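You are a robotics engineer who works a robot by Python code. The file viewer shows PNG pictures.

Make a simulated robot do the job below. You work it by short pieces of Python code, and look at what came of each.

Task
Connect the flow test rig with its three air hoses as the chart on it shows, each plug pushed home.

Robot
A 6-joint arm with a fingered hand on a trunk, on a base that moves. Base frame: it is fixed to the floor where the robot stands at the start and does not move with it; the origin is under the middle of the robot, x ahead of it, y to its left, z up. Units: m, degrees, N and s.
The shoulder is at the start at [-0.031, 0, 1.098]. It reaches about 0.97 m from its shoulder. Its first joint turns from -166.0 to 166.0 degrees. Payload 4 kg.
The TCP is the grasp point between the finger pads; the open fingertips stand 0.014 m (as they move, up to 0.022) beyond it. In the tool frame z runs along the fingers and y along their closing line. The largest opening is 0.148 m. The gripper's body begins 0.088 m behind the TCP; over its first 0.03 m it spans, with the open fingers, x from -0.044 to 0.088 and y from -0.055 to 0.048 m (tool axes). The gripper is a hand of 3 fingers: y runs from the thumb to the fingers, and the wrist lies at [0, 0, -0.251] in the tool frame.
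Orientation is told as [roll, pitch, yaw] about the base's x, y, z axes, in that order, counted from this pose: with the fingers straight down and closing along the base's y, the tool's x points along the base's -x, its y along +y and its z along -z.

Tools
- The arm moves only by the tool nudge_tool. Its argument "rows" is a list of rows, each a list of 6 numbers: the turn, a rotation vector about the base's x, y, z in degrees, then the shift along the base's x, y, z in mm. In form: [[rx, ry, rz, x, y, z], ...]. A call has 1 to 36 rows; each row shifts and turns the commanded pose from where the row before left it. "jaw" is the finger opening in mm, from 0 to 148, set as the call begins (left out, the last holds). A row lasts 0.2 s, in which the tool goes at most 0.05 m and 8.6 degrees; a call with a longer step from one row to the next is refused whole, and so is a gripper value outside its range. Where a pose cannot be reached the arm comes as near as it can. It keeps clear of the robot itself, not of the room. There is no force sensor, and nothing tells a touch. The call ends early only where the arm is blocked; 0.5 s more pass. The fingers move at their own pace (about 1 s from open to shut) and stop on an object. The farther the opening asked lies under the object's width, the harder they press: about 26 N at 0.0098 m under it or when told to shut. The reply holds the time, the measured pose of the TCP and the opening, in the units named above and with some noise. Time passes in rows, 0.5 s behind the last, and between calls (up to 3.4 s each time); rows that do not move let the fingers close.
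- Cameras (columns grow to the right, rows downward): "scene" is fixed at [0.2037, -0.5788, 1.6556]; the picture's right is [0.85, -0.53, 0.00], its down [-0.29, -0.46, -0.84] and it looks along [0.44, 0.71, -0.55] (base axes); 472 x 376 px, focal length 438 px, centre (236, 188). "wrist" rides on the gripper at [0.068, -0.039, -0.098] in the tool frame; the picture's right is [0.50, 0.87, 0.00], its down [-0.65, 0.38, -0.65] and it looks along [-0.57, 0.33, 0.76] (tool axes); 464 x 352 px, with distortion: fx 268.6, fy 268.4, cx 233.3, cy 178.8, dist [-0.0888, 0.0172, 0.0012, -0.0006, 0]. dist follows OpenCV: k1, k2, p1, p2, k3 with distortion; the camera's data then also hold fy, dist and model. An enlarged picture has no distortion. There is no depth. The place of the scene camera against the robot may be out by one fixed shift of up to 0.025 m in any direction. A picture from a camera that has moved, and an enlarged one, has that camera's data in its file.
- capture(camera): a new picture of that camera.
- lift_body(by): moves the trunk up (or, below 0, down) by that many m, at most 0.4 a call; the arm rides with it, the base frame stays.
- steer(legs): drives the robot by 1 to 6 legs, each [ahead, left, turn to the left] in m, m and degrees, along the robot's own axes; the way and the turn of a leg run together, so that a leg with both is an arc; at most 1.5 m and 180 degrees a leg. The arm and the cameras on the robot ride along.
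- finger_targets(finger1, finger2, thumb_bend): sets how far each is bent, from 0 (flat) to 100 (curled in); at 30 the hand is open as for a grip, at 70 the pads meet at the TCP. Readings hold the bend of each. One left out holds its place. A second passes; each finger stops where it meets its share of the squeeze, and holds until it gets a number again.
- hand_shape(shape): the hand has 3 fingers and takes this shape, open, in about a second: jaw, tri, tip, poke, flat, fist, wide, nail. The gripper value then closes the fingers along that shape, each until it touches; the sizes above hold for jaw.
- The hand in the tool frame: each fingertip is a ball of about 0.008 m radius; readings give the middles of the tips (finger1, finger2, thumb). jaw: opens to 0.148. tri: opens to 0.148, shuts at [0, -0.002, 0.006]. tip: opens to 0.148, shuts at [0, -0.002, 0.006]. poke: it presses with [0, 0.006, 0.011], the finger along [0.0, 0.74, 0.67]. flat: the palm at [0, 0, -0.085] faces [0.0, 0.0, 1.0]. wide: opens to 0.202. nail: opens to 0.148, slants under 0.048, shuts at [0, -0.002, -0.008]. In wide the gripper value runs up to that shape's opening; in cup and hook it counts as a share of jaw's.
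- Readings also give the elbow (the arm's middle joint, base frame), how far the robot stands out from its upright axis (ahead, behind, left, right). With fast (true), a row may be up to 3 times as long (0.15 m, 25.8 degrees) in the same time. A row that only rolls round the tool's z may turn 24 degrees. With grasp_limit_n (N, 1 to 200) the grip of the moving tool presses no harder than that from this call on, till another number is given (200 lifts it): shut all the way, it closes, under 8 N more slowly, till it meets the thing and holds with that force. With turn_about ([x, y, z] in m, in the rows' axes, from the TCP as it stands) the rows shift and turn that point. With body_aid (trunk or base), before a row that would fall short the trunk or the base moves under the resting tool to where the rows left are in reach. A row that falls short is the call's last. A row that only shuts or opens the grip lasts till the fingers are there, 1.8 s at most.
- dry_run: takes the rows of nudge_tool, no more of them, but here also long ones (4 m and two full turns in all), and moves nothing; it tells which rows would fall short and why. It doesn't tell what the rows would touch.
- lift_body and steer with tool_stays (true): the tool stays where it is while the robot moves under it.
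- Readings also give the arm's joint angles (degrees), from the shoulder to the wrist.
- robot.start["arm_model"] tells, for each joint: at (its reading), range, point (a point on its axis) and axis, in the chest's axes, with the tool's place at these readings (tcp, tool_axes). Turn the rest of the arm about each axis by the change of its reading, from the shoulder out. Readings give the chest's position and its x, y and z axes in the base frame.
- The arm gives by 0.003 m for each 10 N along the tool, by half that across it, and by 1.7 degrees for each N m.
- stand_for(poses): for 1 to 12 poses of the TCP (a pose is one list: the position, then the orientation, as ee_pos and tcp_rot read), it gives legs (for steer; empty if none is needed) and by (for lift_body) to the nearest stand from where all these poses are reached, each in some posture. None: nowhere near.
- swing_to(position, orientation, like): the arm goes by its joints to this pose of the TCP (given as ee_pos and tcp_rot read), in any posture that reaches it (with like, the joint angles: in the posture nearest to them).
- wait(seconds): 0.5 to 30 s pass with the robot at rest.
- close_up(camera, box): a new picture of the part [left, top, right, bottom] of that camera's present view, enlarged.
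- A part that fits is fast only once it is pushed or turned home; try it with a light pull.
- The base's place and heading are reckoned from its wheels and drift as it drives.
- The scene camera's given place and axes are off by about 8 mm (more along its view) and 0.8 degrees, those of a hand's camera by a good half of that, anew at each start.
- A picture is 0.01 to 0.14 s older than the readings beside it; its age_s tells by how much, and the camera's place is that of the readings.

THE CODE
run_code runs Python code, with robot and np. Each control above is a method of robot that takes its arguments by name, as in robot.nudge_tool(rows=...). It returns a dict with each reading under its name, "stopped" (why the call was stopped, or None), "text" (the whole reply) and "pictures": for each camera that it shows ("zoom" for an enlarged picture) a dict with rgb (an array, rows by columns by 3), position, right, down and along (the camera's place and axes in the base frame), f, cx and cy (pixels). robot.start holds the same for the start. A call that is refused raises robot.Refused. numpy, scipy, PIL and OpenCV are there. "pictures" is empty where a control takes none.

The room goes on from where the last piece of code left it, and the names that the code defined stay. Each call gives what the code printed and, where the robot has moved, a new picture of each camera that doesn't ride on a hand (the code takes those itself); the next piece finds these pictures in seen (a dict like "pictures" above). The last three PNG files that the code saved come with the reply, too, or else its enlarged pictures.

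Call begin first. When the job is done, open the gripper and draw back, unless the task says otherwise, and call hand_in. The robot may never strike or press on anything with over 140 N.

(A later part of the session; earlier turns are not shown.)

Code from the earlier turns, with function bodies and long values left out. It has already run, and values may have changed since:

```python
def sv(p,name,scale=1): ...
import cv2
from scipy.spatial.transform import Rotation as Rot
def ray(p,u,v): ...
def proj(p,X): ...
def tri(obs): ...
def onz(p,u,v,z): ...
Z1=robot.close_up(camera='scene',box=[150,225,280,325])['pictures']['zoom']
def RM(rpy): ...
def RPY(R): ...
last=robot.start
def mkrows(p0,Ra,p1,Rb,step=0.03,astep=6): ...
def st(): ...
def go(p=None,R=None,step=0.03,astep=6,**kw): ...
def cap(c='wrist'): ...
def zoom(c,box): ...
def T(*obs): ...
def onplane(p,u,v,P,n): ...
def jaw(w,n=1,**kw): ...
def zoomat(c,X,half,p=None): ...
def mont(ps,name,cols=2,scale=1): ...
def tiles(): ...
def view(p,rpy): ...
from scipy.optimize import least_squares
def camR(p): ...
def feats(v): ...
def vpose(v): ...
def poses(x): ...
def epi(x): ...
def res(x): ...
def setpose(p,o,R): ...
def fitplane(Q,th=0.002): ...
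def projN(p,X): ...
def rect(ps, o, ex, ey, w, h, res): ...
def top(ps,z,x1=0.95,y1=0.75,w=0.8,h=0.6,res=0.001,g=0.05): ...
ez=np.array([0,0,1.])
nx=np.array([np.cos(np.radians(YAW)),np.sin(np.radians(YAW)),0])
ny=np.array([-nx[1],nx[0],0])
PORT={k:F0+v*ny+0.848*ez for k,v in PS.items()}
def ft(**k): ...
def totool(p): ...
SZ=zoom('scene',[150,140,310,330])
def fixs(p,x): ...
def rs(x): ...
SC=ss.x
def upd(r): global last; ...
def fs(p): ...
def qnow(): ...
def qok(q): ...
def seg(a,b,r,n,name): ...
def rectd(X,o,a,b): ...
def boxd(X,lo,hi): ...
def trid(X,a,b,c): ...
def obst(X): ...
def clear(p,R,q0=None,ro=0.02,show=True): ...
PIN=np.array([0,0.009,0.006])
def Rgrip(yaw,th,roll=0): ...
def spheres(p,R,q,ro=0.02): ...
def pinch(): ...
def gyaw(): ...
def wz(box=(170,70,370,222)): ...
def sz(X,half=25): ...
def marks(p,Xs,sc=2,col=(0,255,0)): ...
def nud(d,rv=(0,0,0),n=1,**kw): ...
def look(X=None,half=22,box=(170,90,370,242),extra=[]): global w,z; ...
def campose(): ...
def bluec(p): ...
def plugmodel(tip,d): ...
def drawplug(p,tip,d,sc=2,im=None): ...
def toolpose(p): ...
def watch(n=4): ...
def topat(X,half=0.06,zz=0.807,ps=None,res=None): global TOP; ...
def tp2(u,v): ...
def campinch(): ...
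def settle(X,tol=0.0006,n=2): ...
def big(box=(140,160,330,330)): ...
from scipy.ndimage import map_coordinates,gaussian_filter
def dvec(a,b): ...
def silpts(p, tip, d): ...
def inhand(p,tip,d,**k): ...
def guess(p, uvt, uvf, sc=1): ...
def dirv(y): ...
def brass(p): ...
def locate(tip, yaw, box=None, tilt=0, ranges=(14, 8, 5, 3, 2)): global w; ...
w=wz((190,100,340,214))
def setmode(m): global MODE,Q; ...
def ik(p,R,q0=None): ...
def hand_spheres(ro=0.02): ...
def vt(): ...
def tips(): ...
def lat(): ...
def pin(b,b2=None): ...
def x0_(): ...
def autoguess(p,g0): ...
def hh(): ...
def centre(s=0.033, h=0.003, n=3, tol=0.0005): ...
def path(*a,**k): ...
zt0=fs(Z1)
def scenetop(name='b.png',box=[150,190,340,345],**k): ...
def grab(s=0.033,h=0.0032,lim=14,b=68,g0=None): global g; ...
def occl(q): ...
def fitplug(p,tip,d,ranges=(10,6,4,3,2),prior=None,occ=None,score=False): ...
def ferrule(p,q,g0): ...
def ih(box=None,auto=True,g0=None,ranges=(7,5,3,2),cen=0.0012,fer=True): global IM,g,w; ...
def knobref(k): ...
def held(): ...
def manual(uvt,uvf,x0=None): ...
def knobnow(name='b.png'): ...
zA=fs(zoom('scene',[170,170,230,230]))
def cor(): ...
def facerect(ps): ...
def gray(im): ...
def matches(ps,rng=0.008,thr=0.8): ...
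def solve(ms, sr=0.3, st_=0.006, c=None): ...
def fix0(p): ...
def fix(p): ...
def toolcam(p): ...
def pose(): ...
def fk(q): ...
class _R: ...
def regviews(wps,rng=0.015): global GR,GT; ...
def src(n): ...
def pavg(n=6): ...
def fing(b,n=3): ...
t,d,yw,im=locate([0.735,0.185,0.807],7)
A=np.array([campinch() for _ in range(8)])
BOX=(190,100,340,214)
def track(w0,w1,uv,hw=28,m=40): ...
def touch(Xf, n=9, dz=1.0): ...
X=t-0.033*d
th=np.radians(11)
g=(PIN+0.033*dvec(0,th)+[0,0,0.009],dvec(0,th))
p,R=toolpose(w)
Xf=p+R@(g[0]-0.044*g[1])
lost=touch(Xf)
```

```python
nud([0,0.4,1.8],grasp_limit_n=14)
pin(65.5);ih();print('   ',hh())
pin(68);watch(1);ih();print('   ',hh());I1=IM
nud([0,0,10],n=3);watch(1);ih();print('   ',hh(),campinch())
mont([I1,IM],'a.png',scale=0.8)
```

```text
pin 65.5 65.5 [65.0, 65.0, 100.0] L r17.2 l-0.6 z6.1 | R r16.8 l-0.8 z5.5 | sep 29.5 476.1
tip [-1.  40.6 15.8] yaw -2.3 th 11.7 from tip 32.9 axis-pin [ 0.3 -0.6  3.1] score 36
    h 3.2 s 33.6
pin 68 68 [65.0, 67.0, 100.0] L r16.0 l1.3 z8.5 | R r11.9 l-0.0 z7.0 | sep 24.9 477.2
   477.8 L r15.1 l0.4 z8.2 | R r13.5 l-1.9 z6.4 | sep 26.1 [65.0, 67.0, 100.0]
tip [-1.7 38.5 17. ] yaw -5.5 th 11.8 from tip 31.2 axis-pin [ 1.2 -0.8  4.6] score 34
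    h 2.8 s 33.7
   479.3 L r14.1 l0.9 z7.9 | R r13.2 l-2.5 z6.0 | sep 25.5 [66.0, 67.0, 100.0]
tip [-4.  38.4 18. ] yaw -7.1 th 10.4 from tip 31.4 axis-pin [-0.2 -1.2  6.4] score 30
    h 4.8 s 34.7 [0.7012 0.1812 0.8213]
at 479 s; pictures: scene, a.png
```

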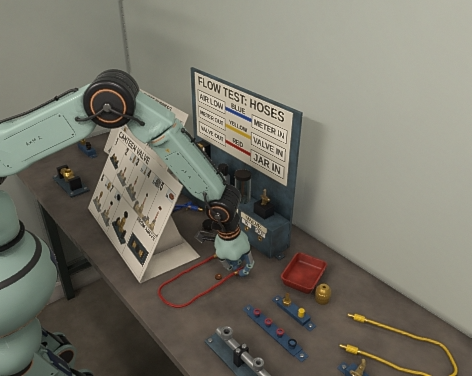

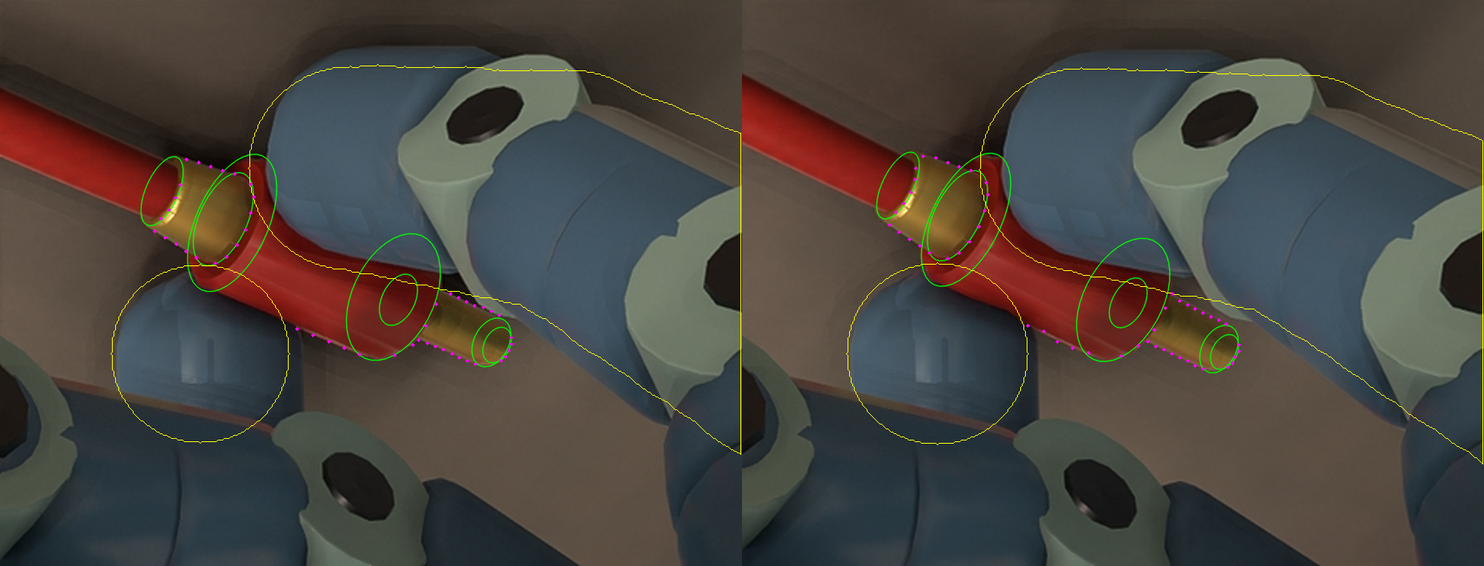

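```python
def aimpose(T,dw=None):
    # hand pose that puts the held plug's tip at T with its axis along dw (hand's x kept level)
    dw=nx if dw is None else dw;t_,d_=g
    f=lambda x:Rgrip(x[0],x[1])@d_-dw
    s_=least_squares(f,[9,10]);R=Rgrip(*s_.x)
    return np.array(T)-R@t_+R@PIN,R,s_.x
nud([0,0,35],n=7);watch(1);ih();print(hh(),campinch())
X,R,a=aimpose(PORT['VO']-0.035*nx+[0,0,0.004]);print(X,a)
path([(X,R)],step=0.008,astep=2);watch(1);ih();print(hh())
sv({'rgb':IM},'a.png');sv(cap('scene'),'c.png',2);scenetop()
```

```text
481.7 L r14.1 l0.9 z7.9 | R r13.2 l-2.5 z6.0 | sep 25.5 [66.0, 67.0, 100.0]
tip [-4.8 39.5 18.3] yaw -6.7 th 7.6 from tip 32.2 axis-pin [-1.1 -1.2  8. ] score 30
h 6.6 s 35.7 [0.701  0.1813 0.8556]
[0.7393 0.2249 0.8601] [15.299   7.6594]
rows 8 q end [ 33.  52.  82.  13.  37. -48.]  {}
pinch [0.7385 0.225  0.8609] yaw 15.0 j [33.3, 51.3, 0.0, 82.1, 12.3, 37.0, -47.6] t 483.6
   484.1 L r14.1 l0.9 z7.9 | R r13.2 l-2.5 z6.0 | sep 25.5 [66.0, 67.0, 100.0]
tip [-4.  38.6 16.5] yaw -7.1 th 7.7 from tip 31.0 axis-pin [-0.2 -0.9  6.3] score 28
h 4.9 s 34.5
at 484 s; pictures: scene, a.png, c.png, b.png
```

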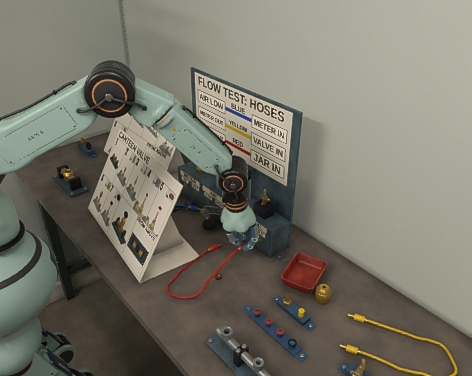

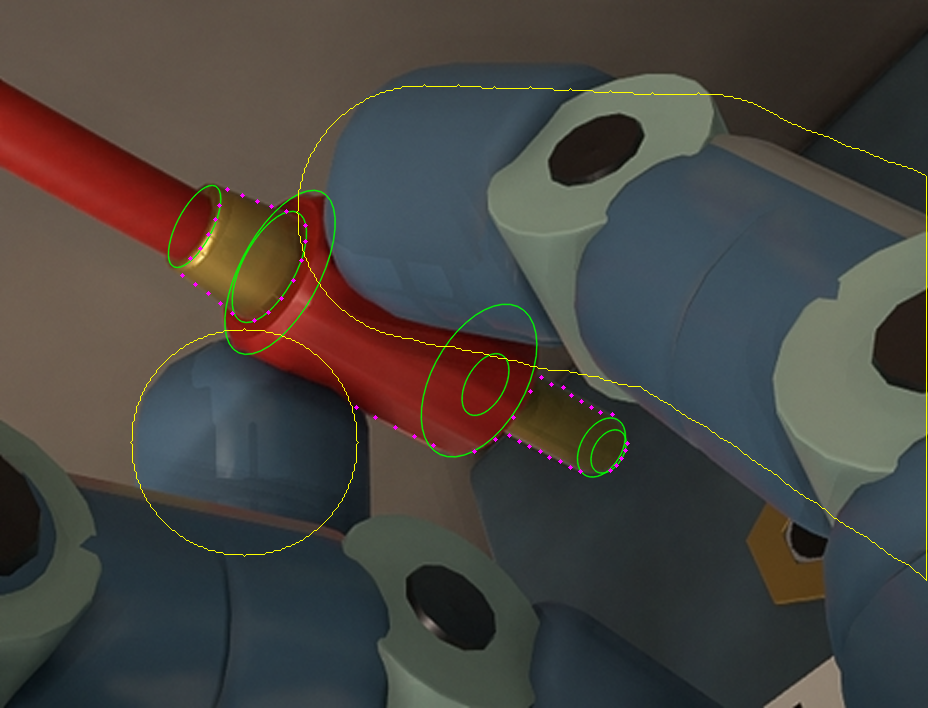

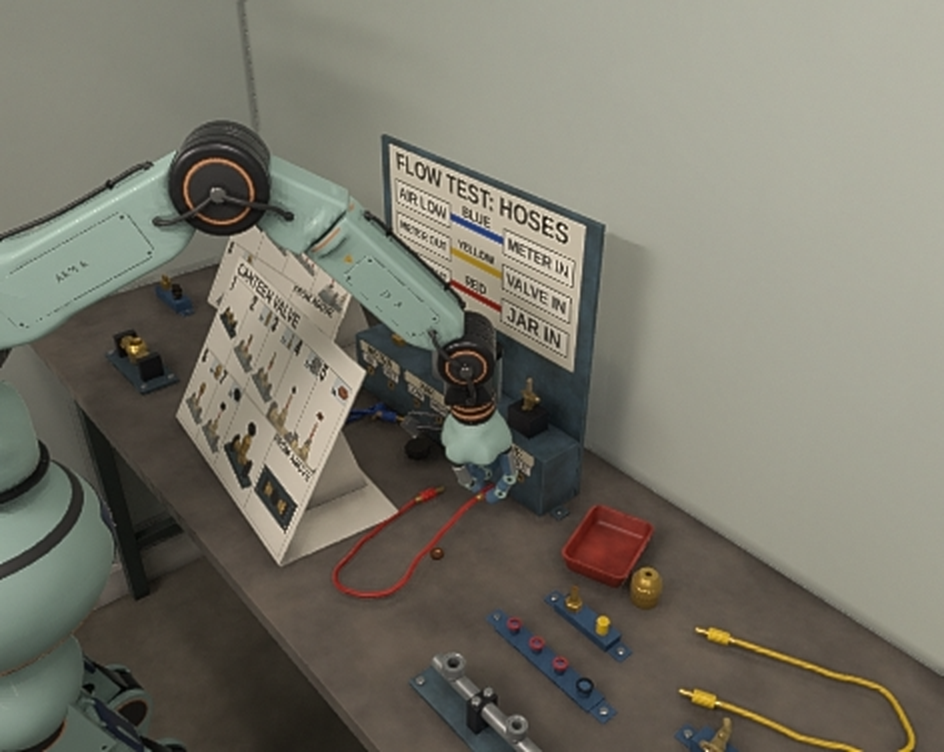

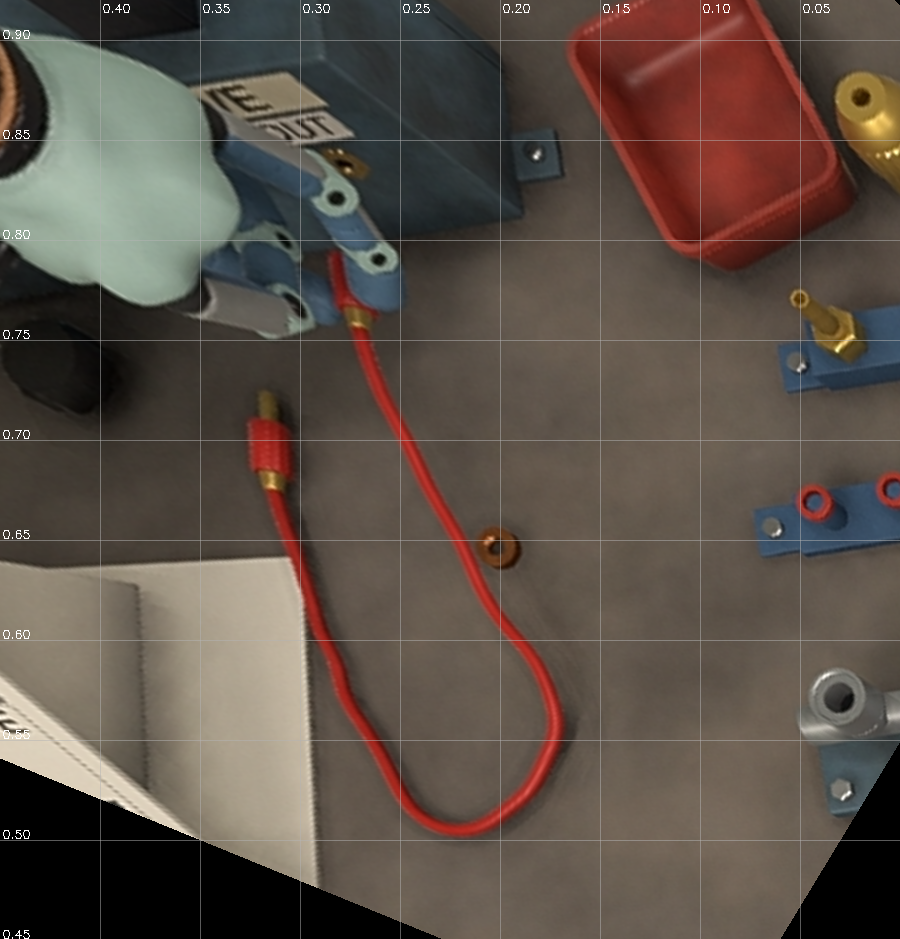

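```python
X,R,a=aimpose(PORT['VO']-0.010*nx);print(X,a)
path([(X,R)],step=0.006,astep=2);watch(1);ih();print(hh())
def axmarks(p,P,sc=2,im=None):
    im=marks(p,[],sc) if im is None else im
    an=np.linspace(0,2*np.pi,40)
    for r in (0.0035,):
        c=P+r*(np.cos(an)[:,None]*ny+np.sin(an)[:,None]*ez);u,v=projN(p,c);cv2.polylines(im,[np.round(np.c_[u,v]*sc*16).astype('int32')],False,(0,255,255),1,cv2.LINE_AA,4)
    u,v=projN(p,np.array([P,P-0.07*nx]));cv2.polylines(im,[np.round(np.c_[u,v]*sc*16).astype('int32')],False,(0,255,255),1,cv2.LINE_AA,4)
    return im
def gw():
    p,R=toolpose(w);return p+R@g[0],R@g[1]
z=sz(PORT['VO']-0.025*nx,18)
sv({'rgb':axmarks(w,PORT['VO'],im=IM.copy())},'a.png');sv({'rgb':axmarks(z,PORT['VO'],im=drawplug(z,*gw()))},'b.png');sv(z,'c.png',2)
```

```text
[0.7653 0.2279 0.8544] [15.6872  7.7728]
rows 5 q end [ 32.  55.  75.  12.  40. -46.]  {'rigbox': (14, 'finger'), 'shelf': (35, 'thumb')}
pinch [0.7656 0.2277 0.854 ] yaw 15.3 j [32.0, 55.0, 0.0, 75.1, 11.3, 40.1, -45.6] t 485.4
   485.9 L r14.1 l0.9 z7.9 | R r13.2 l-2.5 z6.0 | sep 25.5 [66.0, 67.0, 100.0]
tip [-3.1 38.2 15.8] yaw -6.7 th 8.4 from tip 30.4 axis-pin [ 0.4 -0.7  5.3] score 32
h 3.9 s 33.9
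at 486 s; pictures: scene, a.png, b.png, c.png
```

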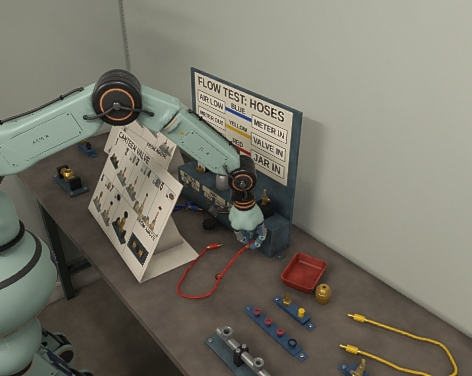

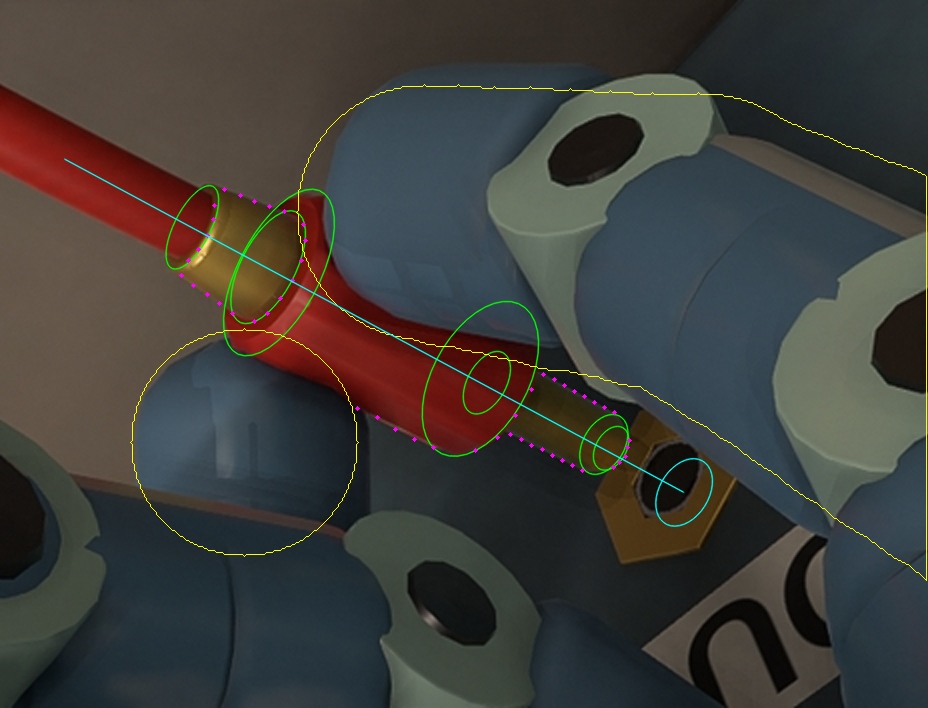

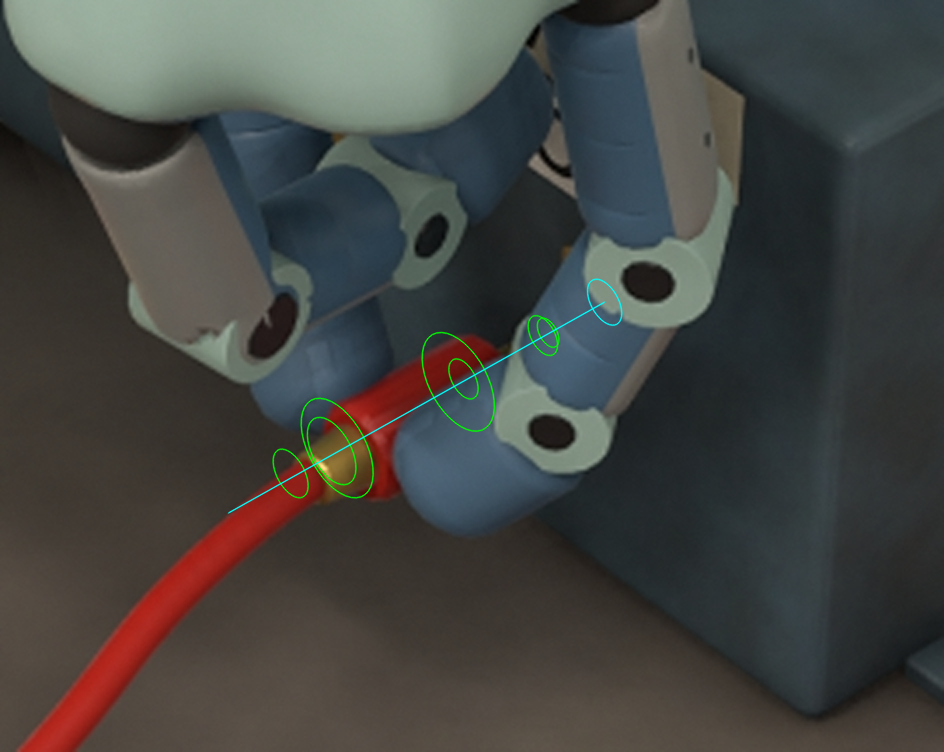

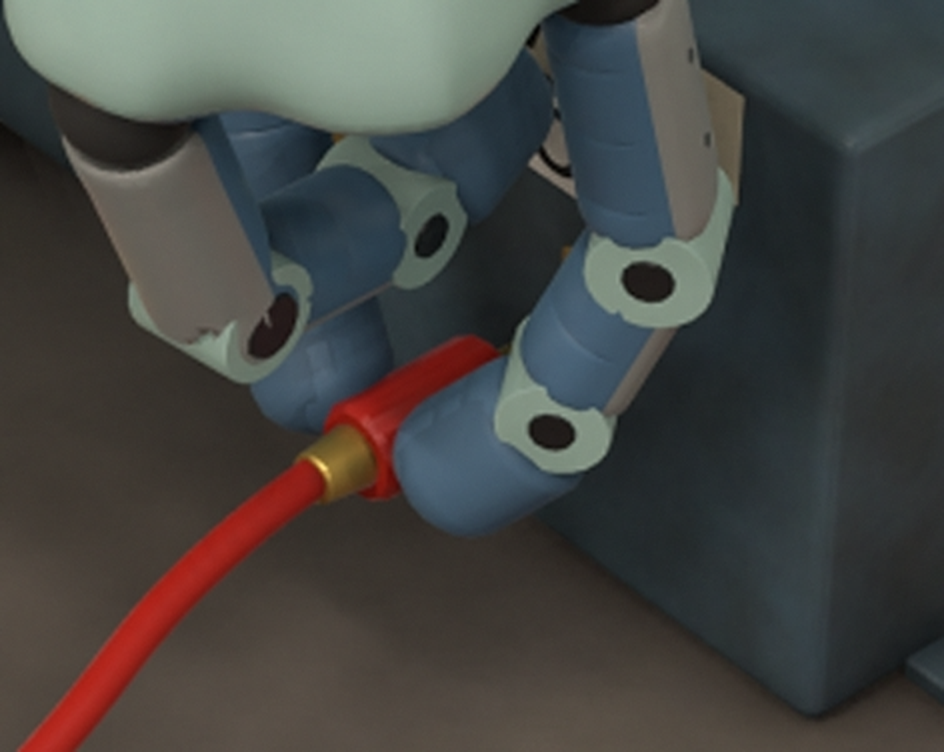

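```python
print(type(SZ), len(SZ) if hasattr(SZ,'__len__') else '')
cands=[]
for k,v in list(globals().items()):
    vs=v if isinstance(v,(list,tuple)) else (list(v.values()) if isinstance(v,dict) and 'rgb' not in v else [v])
    for j,e in enumerate(vs):
        if isinstance(e,dict) and 'rgb' in e and 'position' in e and np.linalg.norm(np.array(e['position'])-[0.2037,-0.5788,1.6556])<0.06:
            cands.append((k,j,e));print(k,j,round(e['f']),np.round(e['position'],4),[ (n,proj(e,PORT[n]).round()) for n in ('MI','VO')])
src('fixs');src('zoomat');print(SC)
```

```text
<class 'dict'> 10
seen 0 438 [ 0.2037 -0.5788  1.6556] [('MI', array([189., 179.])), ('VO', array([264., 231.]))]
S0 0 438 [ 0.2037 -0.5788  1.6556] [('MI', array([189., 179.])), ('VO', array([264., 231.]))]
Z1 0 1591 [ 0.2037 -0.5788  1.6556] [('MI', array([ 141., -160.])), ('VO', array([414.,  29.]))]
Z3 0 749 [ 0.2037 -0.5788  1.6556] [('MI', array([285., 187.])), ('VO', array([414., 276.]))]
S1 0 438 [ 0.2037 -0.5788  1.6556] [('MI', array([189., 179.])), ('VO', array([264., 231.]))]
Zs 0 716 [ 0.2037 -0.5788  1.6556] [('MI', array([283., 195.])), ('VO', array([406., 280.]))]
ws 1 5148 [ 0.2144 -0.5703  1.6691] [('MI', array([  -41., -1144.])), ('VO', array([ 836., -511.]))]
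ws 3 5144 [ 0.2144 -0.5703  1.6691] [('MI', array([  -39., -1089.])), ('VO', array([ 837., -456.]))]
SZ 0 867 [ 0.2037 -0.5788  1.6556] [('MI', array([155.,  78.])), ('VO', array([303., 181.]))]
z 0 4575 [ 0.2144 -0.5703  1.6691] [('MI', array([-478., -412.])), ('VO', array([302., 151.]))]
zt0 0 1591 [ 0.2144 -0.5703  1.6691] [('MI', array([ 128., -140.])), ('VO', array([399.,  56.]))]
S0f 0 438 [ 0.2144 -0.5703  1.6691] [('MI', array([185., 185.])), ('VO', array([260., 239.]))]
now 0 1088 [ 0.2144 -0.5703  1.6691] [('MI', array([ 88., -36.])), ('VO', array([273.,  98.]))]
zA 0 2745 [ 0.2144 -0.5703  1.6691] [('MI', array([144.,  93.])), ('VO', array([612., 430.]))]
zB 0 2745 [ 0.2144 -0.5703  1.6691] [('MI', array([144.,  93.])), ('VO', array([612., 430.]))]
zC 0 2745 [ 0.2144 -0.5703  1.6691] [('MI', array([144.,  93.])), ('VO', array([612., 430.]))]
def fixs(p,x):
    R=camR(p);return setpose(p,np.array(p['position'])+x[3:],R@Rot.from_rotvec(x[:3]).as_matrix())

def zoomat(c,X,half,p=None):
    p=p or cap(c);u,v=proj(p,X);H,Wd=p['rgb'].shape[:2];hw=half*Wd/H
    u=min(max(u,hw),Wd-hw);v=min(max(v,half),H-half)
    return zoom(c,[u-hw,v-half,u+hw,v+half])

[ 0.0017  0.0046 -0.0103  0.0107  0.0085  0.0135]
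at 486 s; pictures: none, as the robot has not moved
```

```python
def portview(p,n,half=0.014,res=0.0001):
    im=rect([p],PORT[n]+half*ny+half*ez,-ny,-ez,2*half,2*half,res);c=int(half/res)
    im=np.ascontiguousarray(im);im[c,::4]=(0,255,255);im[::4,c]=(0,255,255);cv2.putText(im,n,(3,14),0,0.5,(255,255,255),1);return im
ims=[portview(zt0,n) for n in ('JI','VI','VO')]+[portview(fs(Z1),n) for n in ('VI','VO')]+[portview(zA,n) for n in ('MI','MO','AL','AH','JI')]+[portview(w,'VO')]
mont(ims,'a.png',cols=4)
```

```text
at 486 s; pictures: a.png
```

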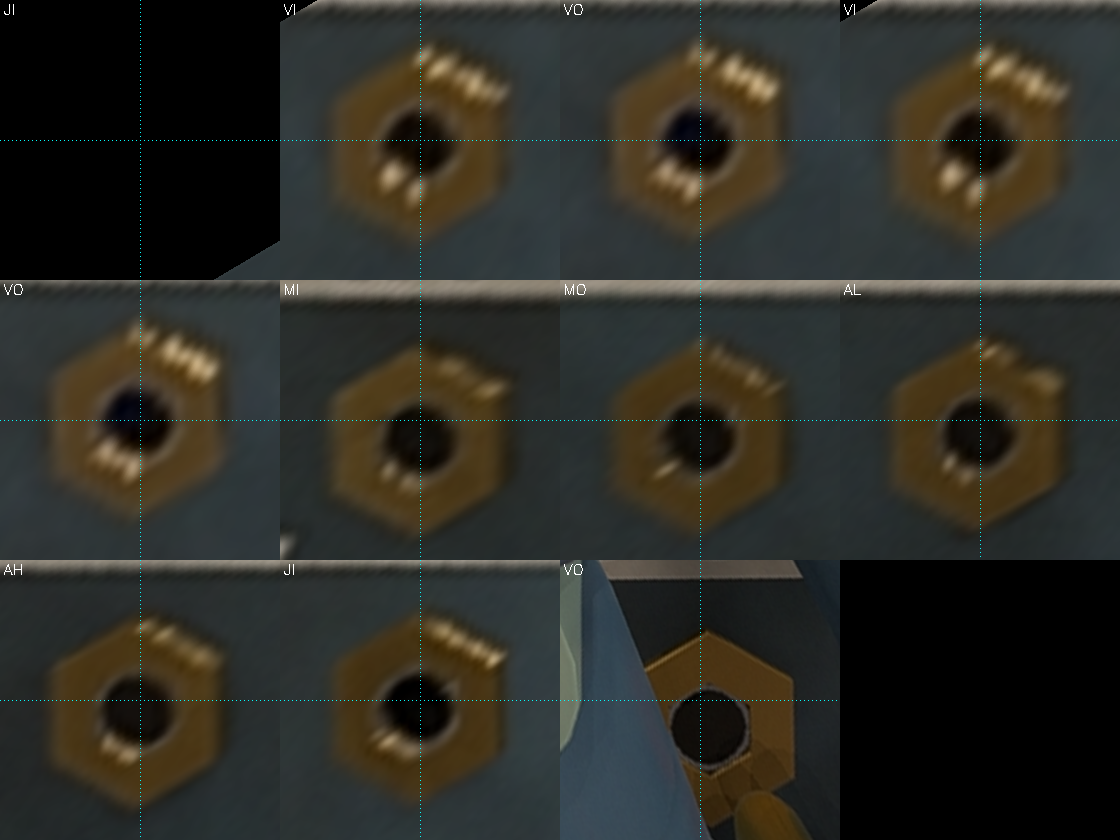

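```python
SOFF={'VO':(-0.2,-0.1),'VI':(-0.1,0.2),'JI':(-0.2,0.8),'AH':(-0.3,0.8),'AL':(0,1.3),'MO':(-0.1,1.6),'MI':(0,1.8)}
SP={n:PORT[n]-ny*o[0]/1000-ez*o[1]/1000 for n,o in SOFF.items()}
def prep(p):
    im=np.sqrt(np.asarray(p['rgb']).astype(float)+4);return np.stack([gaussian_filter(im[...,k],0.8) for k in range(3)],-1)
def edges(p,im,tip,d,rg,sel):
    X,N,tag=silpts(p,tip,d);uv=np.c_[projN(p,X)];n2=np.c_[projN(p,X+1e-4*N)]-uv
    ax=np.c_[projN(p,X+1e-4*d)]-uv;ax/=np.linalg.norm(ax,axis=1)[:,None]
    il=np.isin(tag,['nose','sleeve','fer']);n2[il]-=(n2[il]*ax[il]).sum(1)[:,None]*ax[il];n2/=np.linalg.norm(n2,axis=1)[:,None]
    ts=np.arange(-rg,rg+.01,0.25);pts=uv[:,None]+ts[None,:,None]*n2[:,None]-0.5
    samp=lambda q:np.stack([map_coordinates(im[...,k],[q[...,1],q[...,0]],order=1,mode='nearest') for k in range(3)],-1)
    g_=np.linalg.norm(samp(pts+n2[:,None])-samp(pts-n2[:,None]),axis=-1)
    k=(g_*(1-0.3*(ts/rg)**2)).argmax(1);gm=g_[np.arange(len(k)),k];ok=(gm>0.5)&(k>0)&(k<len(ts)-1)&sel(X,N,tag,uv)
    return uv+ts[k][:,None]*n2,n2,np.minimum(gm/2.0,1)*ok
def fit2(views,tip,d,ranges=(8,5,3,2)):
    ims=[prep(p) for p,_ in views];t0=np.array(tip,float);d0=np.array(d)/np.linalg.norm(d)
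    a=np.cross(d0,ez);a/=np.linalg.norm(a);b=np.cross(d0,a);x=np.zeros(5)
    def par(x):
        dd=d0+a*x[3]+b*x[4];dd/=np.linalg.norm(dd);return t0+x[:3]+0.03*(dd-d0),dd
    for rg in ranges:
        E=[edges(p,im,*par(x),rg,sel) for (p,sel),im in zip(views,ims)]
        f=lambda x:np.r_[np.concatenate([((np.c_[projN(p,silpts(p,*par(x))[0])]-tg)*n2).sum(1)*wg for (p,_),(tg,n2,wg) in zip(views,E)]),x[:3]/0.01,x[3:]/0.3]
        s_=least_squares(f,x,x_scale=[1e-3]*3+[0.03]*2,loss='cauchy',f_scale=max(0.5,rg/4));x=s_.x
    t,dd=par(x);out=[]
    for (p,_),(tg,n2,wg) in zip(views,E):
        im=drawplug(p,t,dd)
        for q_,o in zip(tg,wg):
            if o>0:cv2.circle(im,tuple(np.round(q_*2).astype(int).tolist()),2,(255,0,255),-1)
        out.append(im)
    wg=np.concatenate([e[2] for e in E]);e=np.abs(s_.fun[:len(wg)])/np.maximum(wg,1e-6)
    return t,dd,out,float((wg*np.exp(-(e/0.8)**2)).sum())
def holefind(p,P,rng=0.005):
    # offset (along ny, up) of the port's dark hole from P, in the face plane
    res=0.0001;half=0.014;im=rect([p],P+half*ny+half*ez,-ny,-ez,2*half,2*half,res).astype(float)
    ang=np.linspace(0,2*np.pi,48,endpoint=False);R_=gaussian_filter(np.sqrt(im[...,0]+4),1.5);best=None;c=half/res;m=int(rng/res)
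    uu,vv=np.meshgrid(np.arange(-m,m+1),np.arange(-m,m+1));S=np.zeros(uu.shape)
    for a_ in ang:
        o=map_coordinates(R_,[c+vv+44*np.sin(a_),c+uu+44*np.cos(a_)],order=1,mode='nearest');i_=map_coordinates(R_,[c+vv+32*np.sin(a_),c+uu+32*np.cos(a_)],order=1,mode='nearest')
        S+=np.clip(o-i_,-1,2.5)
    S=gaussian_filter(S,1.5);i,j=np.unravel_index(S.argmax(),S.shape)
    return -uu[i,j]*res,-vv[i,j]*res,S.max()/48
WOFF=np.zeros(3)
def rel(n,hole=True,show=True):
    # held plug against the axis of port n, from both cameras
    global w,z,g,WOFF,REL
    ih(cen=0.002);P=SP[n];z=sz(P-0.03*nx,18)
    if hole:
        dy,dz,sc=holefind(w,P-WOFF);Pw=P-WOFF+dy*ny+dz*ez;r=Pw-w['position'];r/=np.linalg.norm(r)
        if sc>0.7: o=P-Pw;WOFF=o-r*(o@r)
        print('hole score %.2f WOFF'%sc,(WOFF*1000).round(1))
    w2=setpose(w,w['position']+WOFF,camR(w));p,R=toolpose(w2);t,d=p+R@g[0],R@g[1];occ=occl(toolcam(w))
    def selw(X,N,tag,uv):
        ii=np.clip(np.round(uv).astype(int),0,[463,351]);return ((occ[ii[:,1],ii[:,0]]==0)|np.isin(tag,['fer','fer0','fer1']))&((X-P)@nx<-0.001)
    sels=lambda X,N,tag,uv:np.isin(tag,['fer','fer0','fer1'])|((tag=='sleeve')&(N[:,2]>0))
    r=t-0.03*d-w2['position'];r/=np.linalg.norm(r)
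    t,d,ims,sc=max((fit2([(w2,selw),(z,sels)],t+k*r,d) for k in (-0.003,0,0.003)),key=lambda r:r[3])
    g=(R.T@(t-p),R.T@d);e=t-P
    REL=dict(gap=-e@nx,left=e@ny,up=e[2],yaw=np.degrees(np.arcsin(d@ny)),pitch=np.degrees(np.arcsin(d[2])),t=t,d=d)
    print('REL gap %.1f left %.1f up %.1f yaw %.1f pitch %.1f score %.0f'%(REL['gap']*1e3,REL['left']*1e3,REL['up']*1e3,REL['yaw'],REL['pitch'],sc),hh(),lat())
    if show: sv({'rgb':axmarks(w2,P,im=ims[0])},'a.png');sv({'rgb':axmarks(z,P,im=ims[1])},'b.png')
rel('VO')
```

```text
tip [-3.1 38.1 15.6] yaw -6.8 th 8.5 from tip 30.3 axis-pin [ 0.5 -0.7  5.2] score 33
hole score 2.50 WOFF [1.4 0.4 1.3]
REL gap 7.3 left -0.8 up -0.9 yaw 0.7 pitch 0.9 score 46 h 6.8 s 35.5 L r14.1 l0.9 z7.9 | R r13.2 l-2.5 z6.0 | sep 25.5
at 486 s; pictures: a.png, b.png
```

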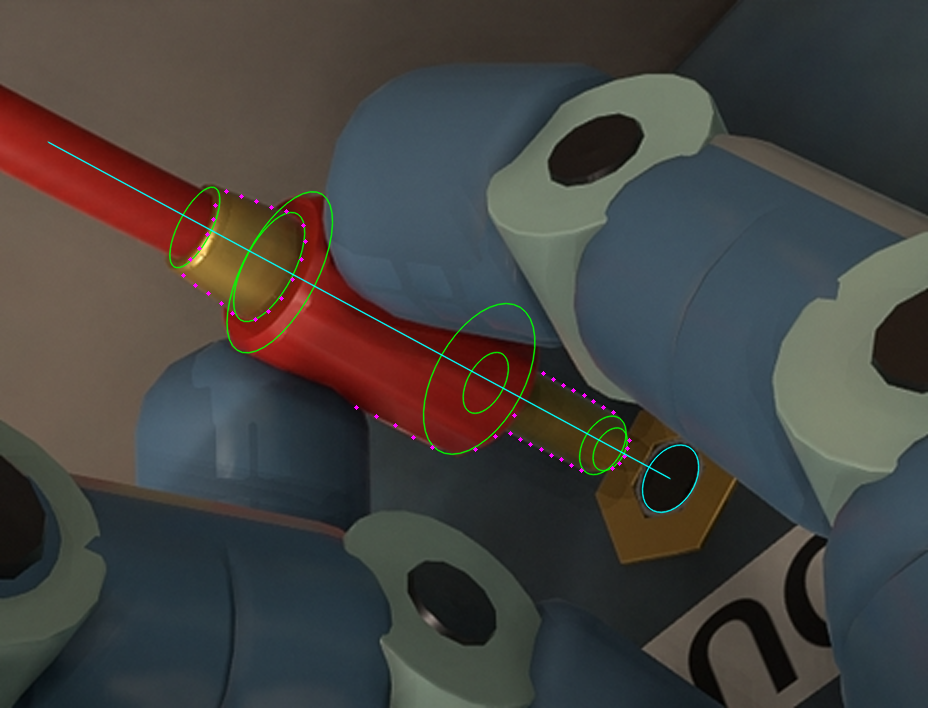

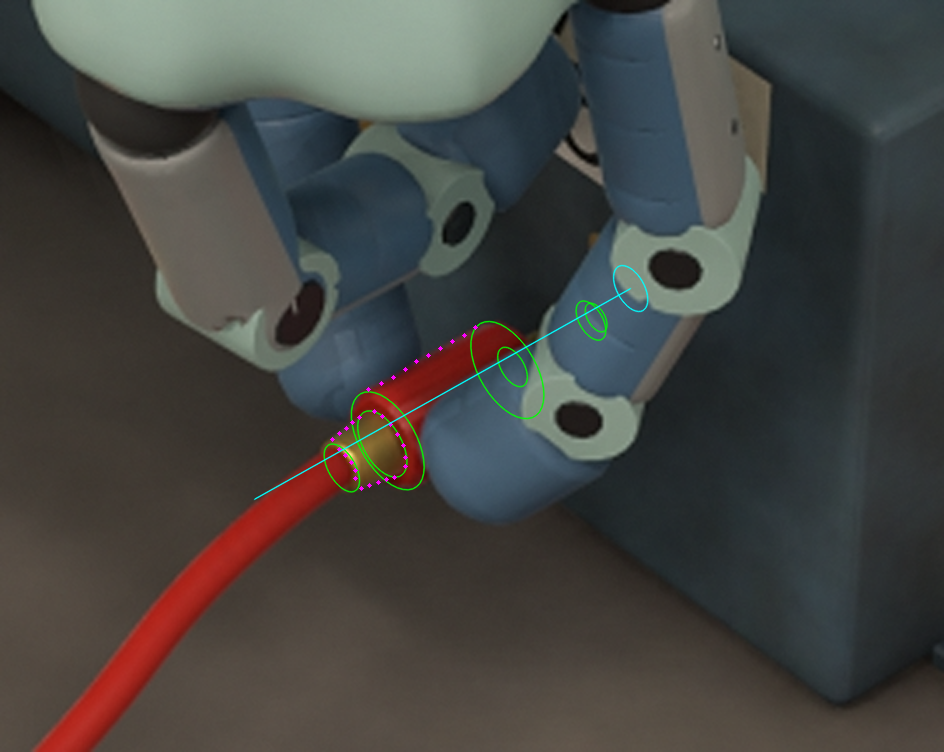

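```python
def fixrel(gap,k=1.0,n=2):
    nud(1000*((REL['gap']-gap)*nx-k*REL['left']*ny-k*REL['up']*ez),n=n)
fixrel(0.002);rel('VO',show=False)
fixrel(0.0015,n=1)
nud(5.5*nx,n=4);rel('VO',hole=False)
clear(*pose(),ro=0.015)
```

```text
tip [-3.1 38.2 15.8] yaw -6.6 th 8.3 from tip 30.5 axis-pin [ 0.4 -0.8  5.4] score 33
hole score 1.73 WOFF [1.4 0.9 1.1]
REL gap 2.7 left 0.1 up 0.5 yaw 1.0 pitch 1.0 score 49 h 7.0 s 35.7 L r14.1 l0.9 z7.9 | R r13.2 l-2.5 z6.0 | sep 25.5
tip [-2.6 38.7 14.7] yaw -4.4 th 4.2 from tip 30.4 axis-pin [-0.3 -0.5  6.5] score 31
REL gap -3.8 left 0.4 up 0.1 yaw 1.5 pitch 2.0 score 36 h 6.8 s 34.5 L r14.1 l0.9 z7.9 | R r13.2 l-2.5 z6.0 | sep 25.5
q [ 31.  56.  72.  11.  42. -44.] ok {'rigbox': (3, 'finger'), 'shelf': (22, 'thumb'), 'table': (47, 'tip')}
at 488 s; pictures: scene, a.png, b.png
```

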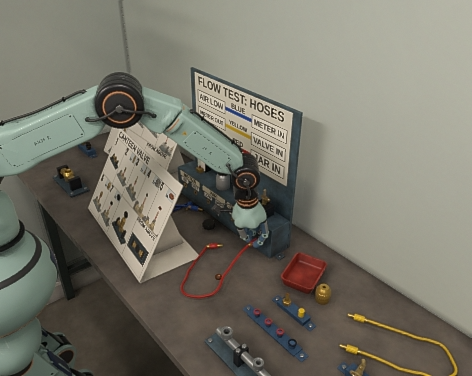

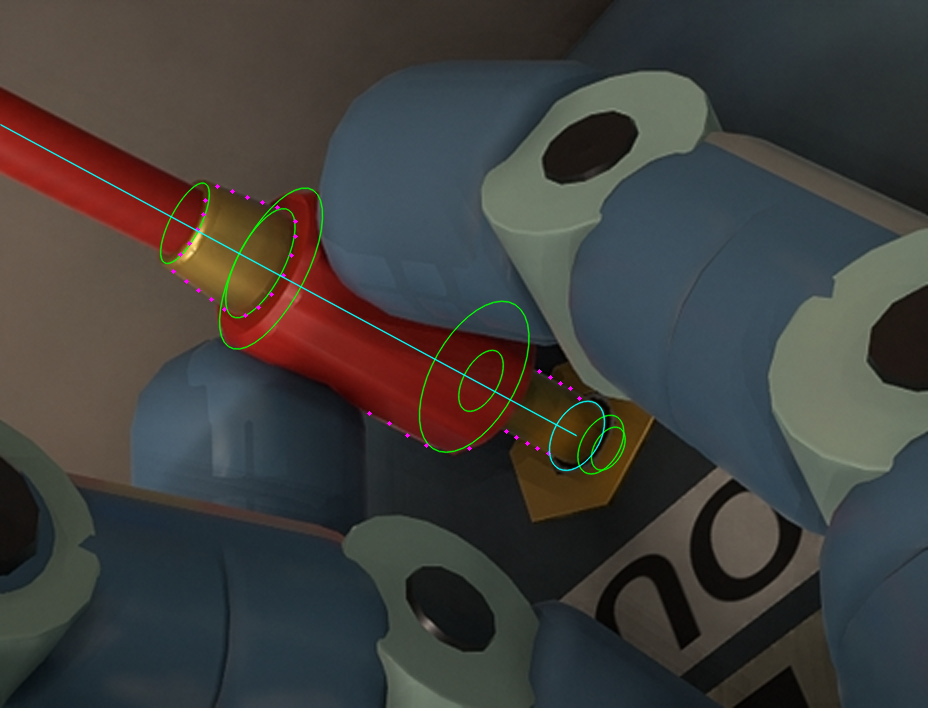

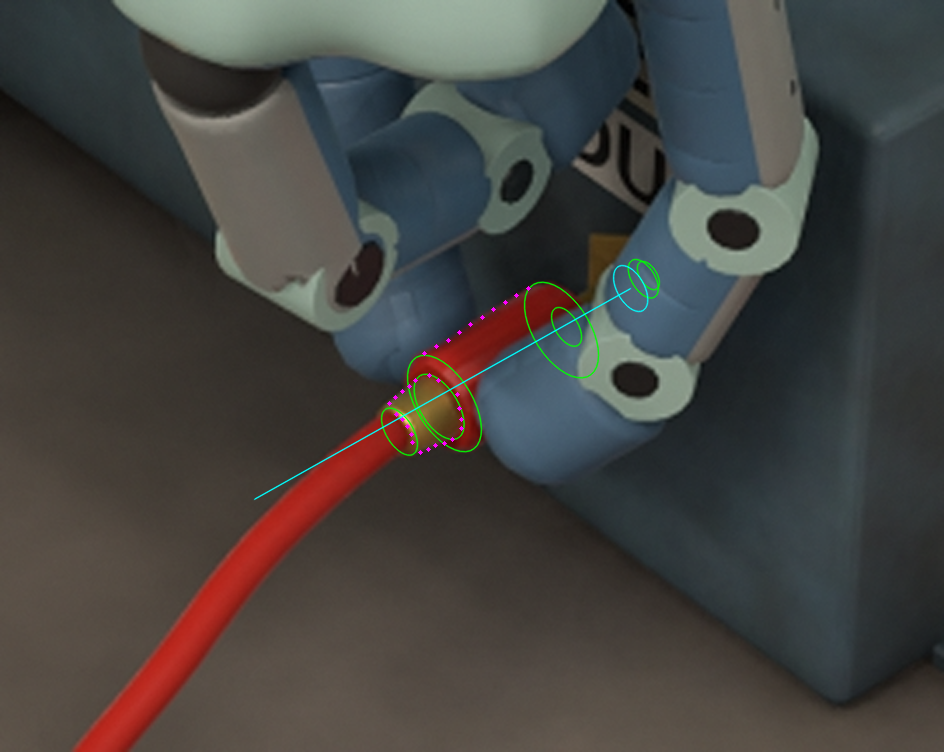

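```python
def lean(deg,fwd=0,n=4,yaw=0,up=0,left=0):
    # turn about the pinch line (lean back by deg), and go fwd mm along the port's axis
    p,R=pose();c=R@((vt()[0]+vt()[1])/2+[0,0,0.002]);rv=-R[:,0]*deg+ez*yaw;rows=[];prev=np.zeros(3)
    for i in range(1,n+1):
        s_=(c-Rot.from_rotvec(rv*i/n,degrees=True).as_matrix()@c)*1000+(fwd*nx+up*ez+left*ny)*i/n
        rows.append(list(map(float,np.r_[rv/n,s_-prev])));prev=s_
    upd(robot.nudge_tool(rows=rows))
lean(5,3);rel('VO',hole=False);clear(*pose(),ro=0.015)
```

```text
tip [-2.2 36.8 17.3] yaw -3.8 th 8.3 from tip 29.2 axis-pin [-0.3 -1.1  7. ] score 27
REL gap -5.1 left 1.0 up -0.7 yaw 2.8 pitch 3.1 score 39 h 7.1 s 35.0 L r13.6 l2.2 z7.9 | R r11.0 l-3.1 z6.1 | sep 24.2
q [ 33.  55.  76.  18.  36. -52.] ok {'rigbox': (4, 'finger'), 'shelf': (24, 'thumb'), 'table': (47, 'tip')}
at 489 s; pictures: scene, a.png, b.png
```

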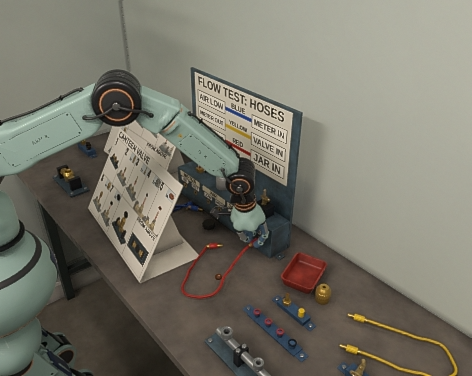

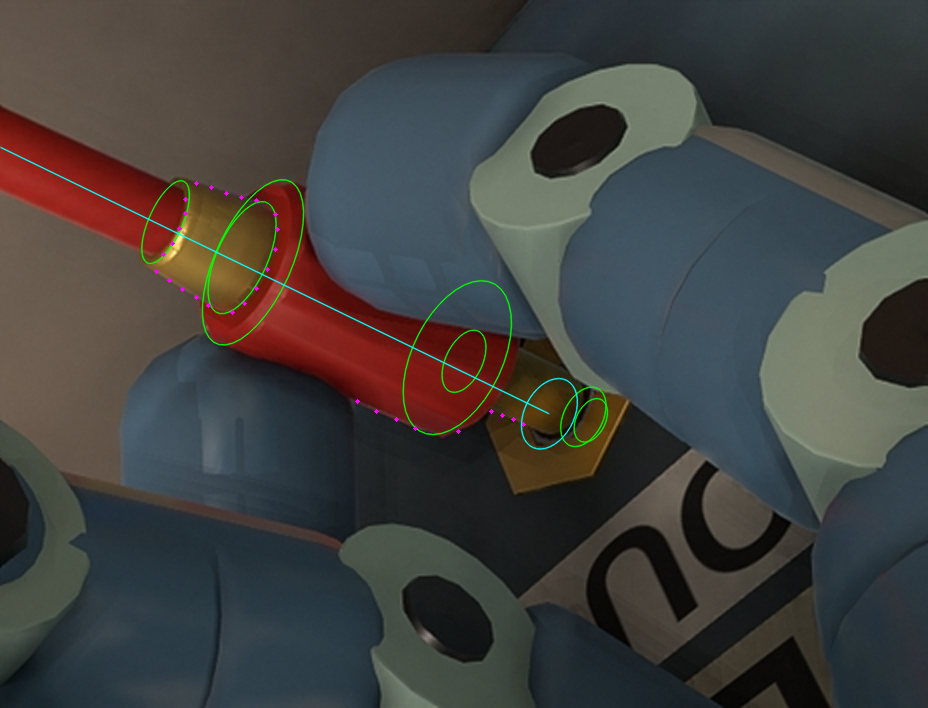

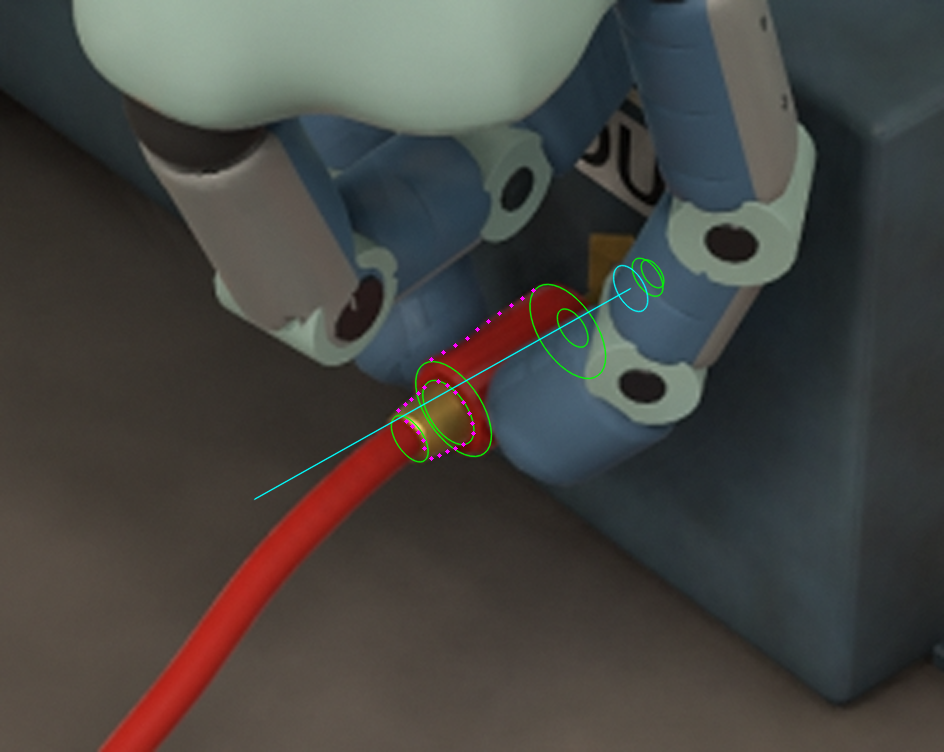

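```python
sv(wz((250,165,305,207)),'a.png',2);sv(sz(SP['VO']-0.01*nx,12),'b.png',2);sv(cap(),'c.png',2)
print(campinch(),(SP['VO']-campinch())@nx)
```

```text
[0.7793 0.2303 0.8538] 0.026856300338237275
at 489 s; pictures: a.png, b.png, c.png
```

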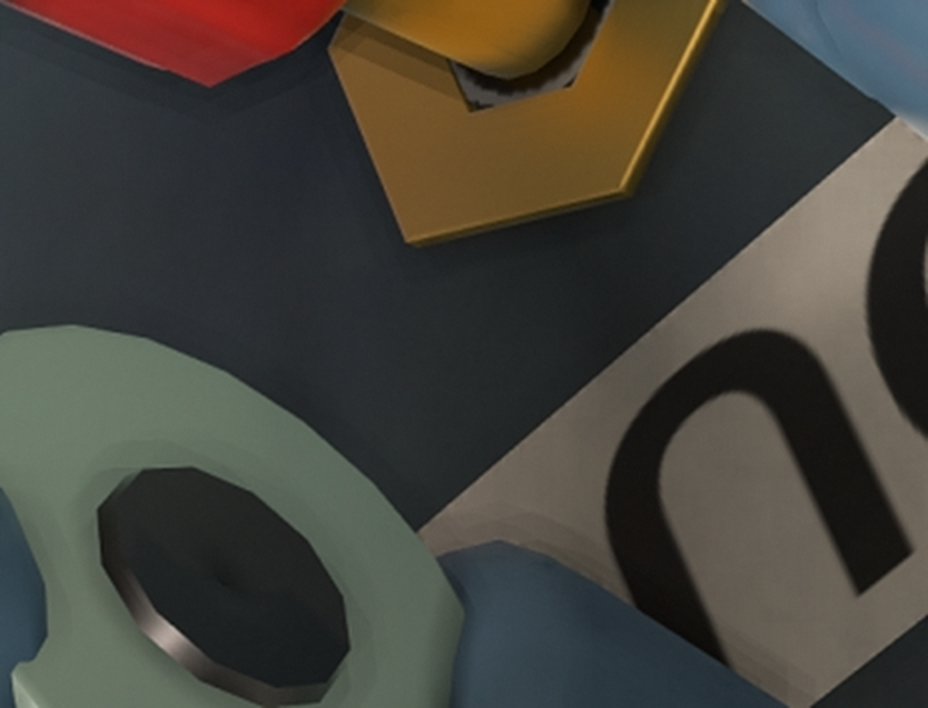

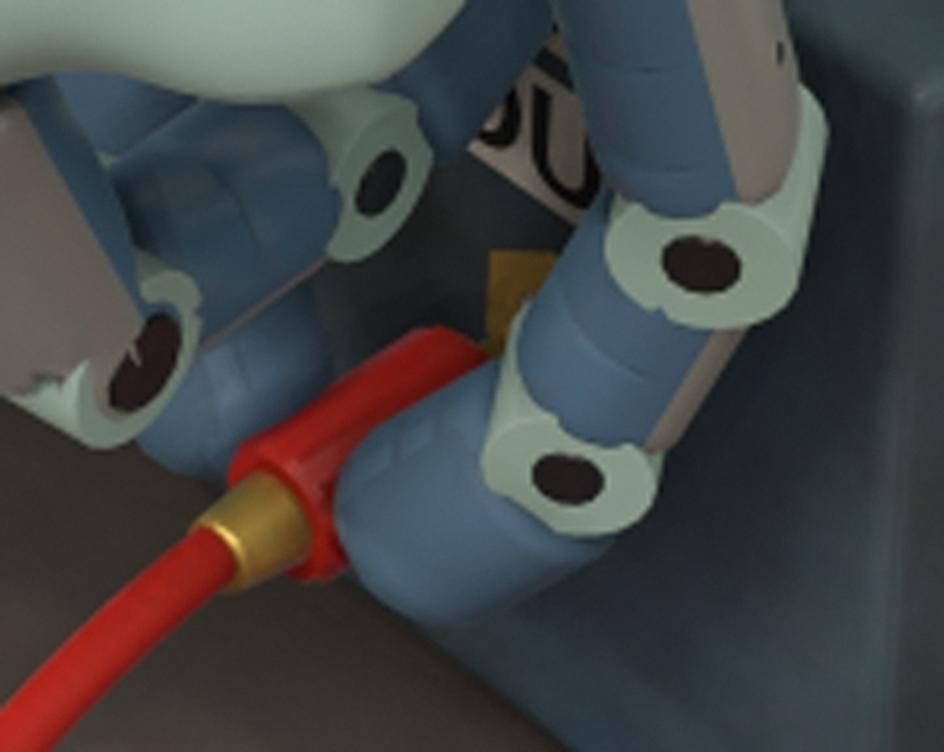

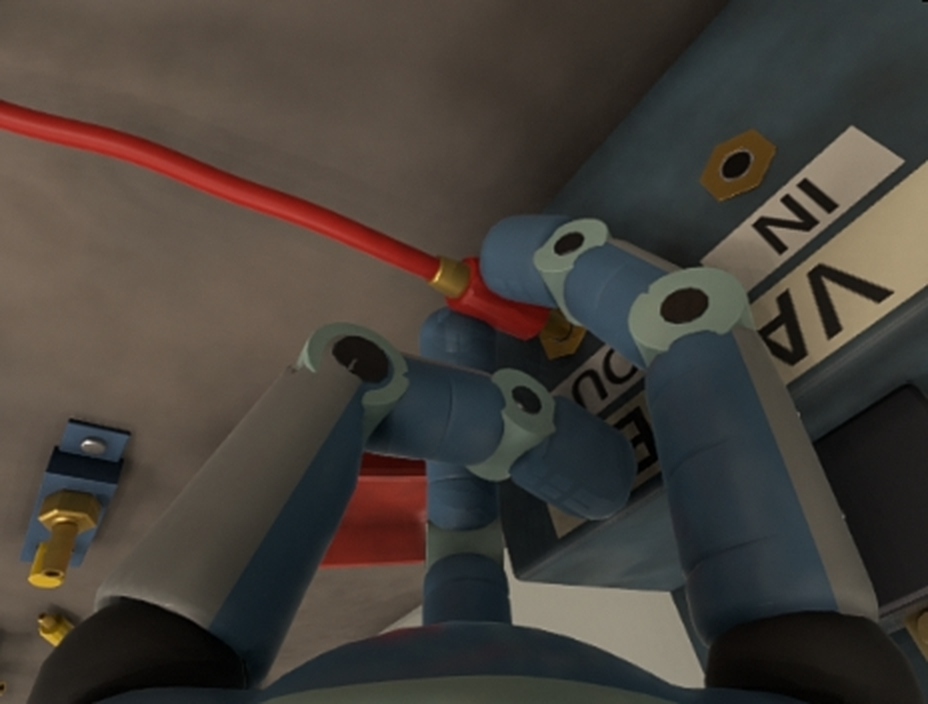

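```python
lean(2,3,up=1.5,left=1.0);rel('VO',hole=False);clear(*pose(),ro=0.015);print((SP['VO']-campinch())@nx)
```

```text
tip [-3.8 34.  19.3] yaw -6.6 th 10.4 from tip 27.2 axis-pin [-0.7 -1.6  8.4] score 25
REL gap -6.7 left 0.4 up 0.5 yaw 0.5 pitch 4.1 score 32 h 7.4 s 34.5 L r12.1 l3.5 z7.4 | R r8.9 l-4.0 z5.4 | sep 22.1
q [ 33.  54.  78.  22.  34. -56.] ok {'rigbox': (4, 'finger'), 'shelf': (23, 'thumb'), 'table': (49, 'tip')}
0.023050937753039204
at 490 s; pictures: scene, a.png, b.png
```

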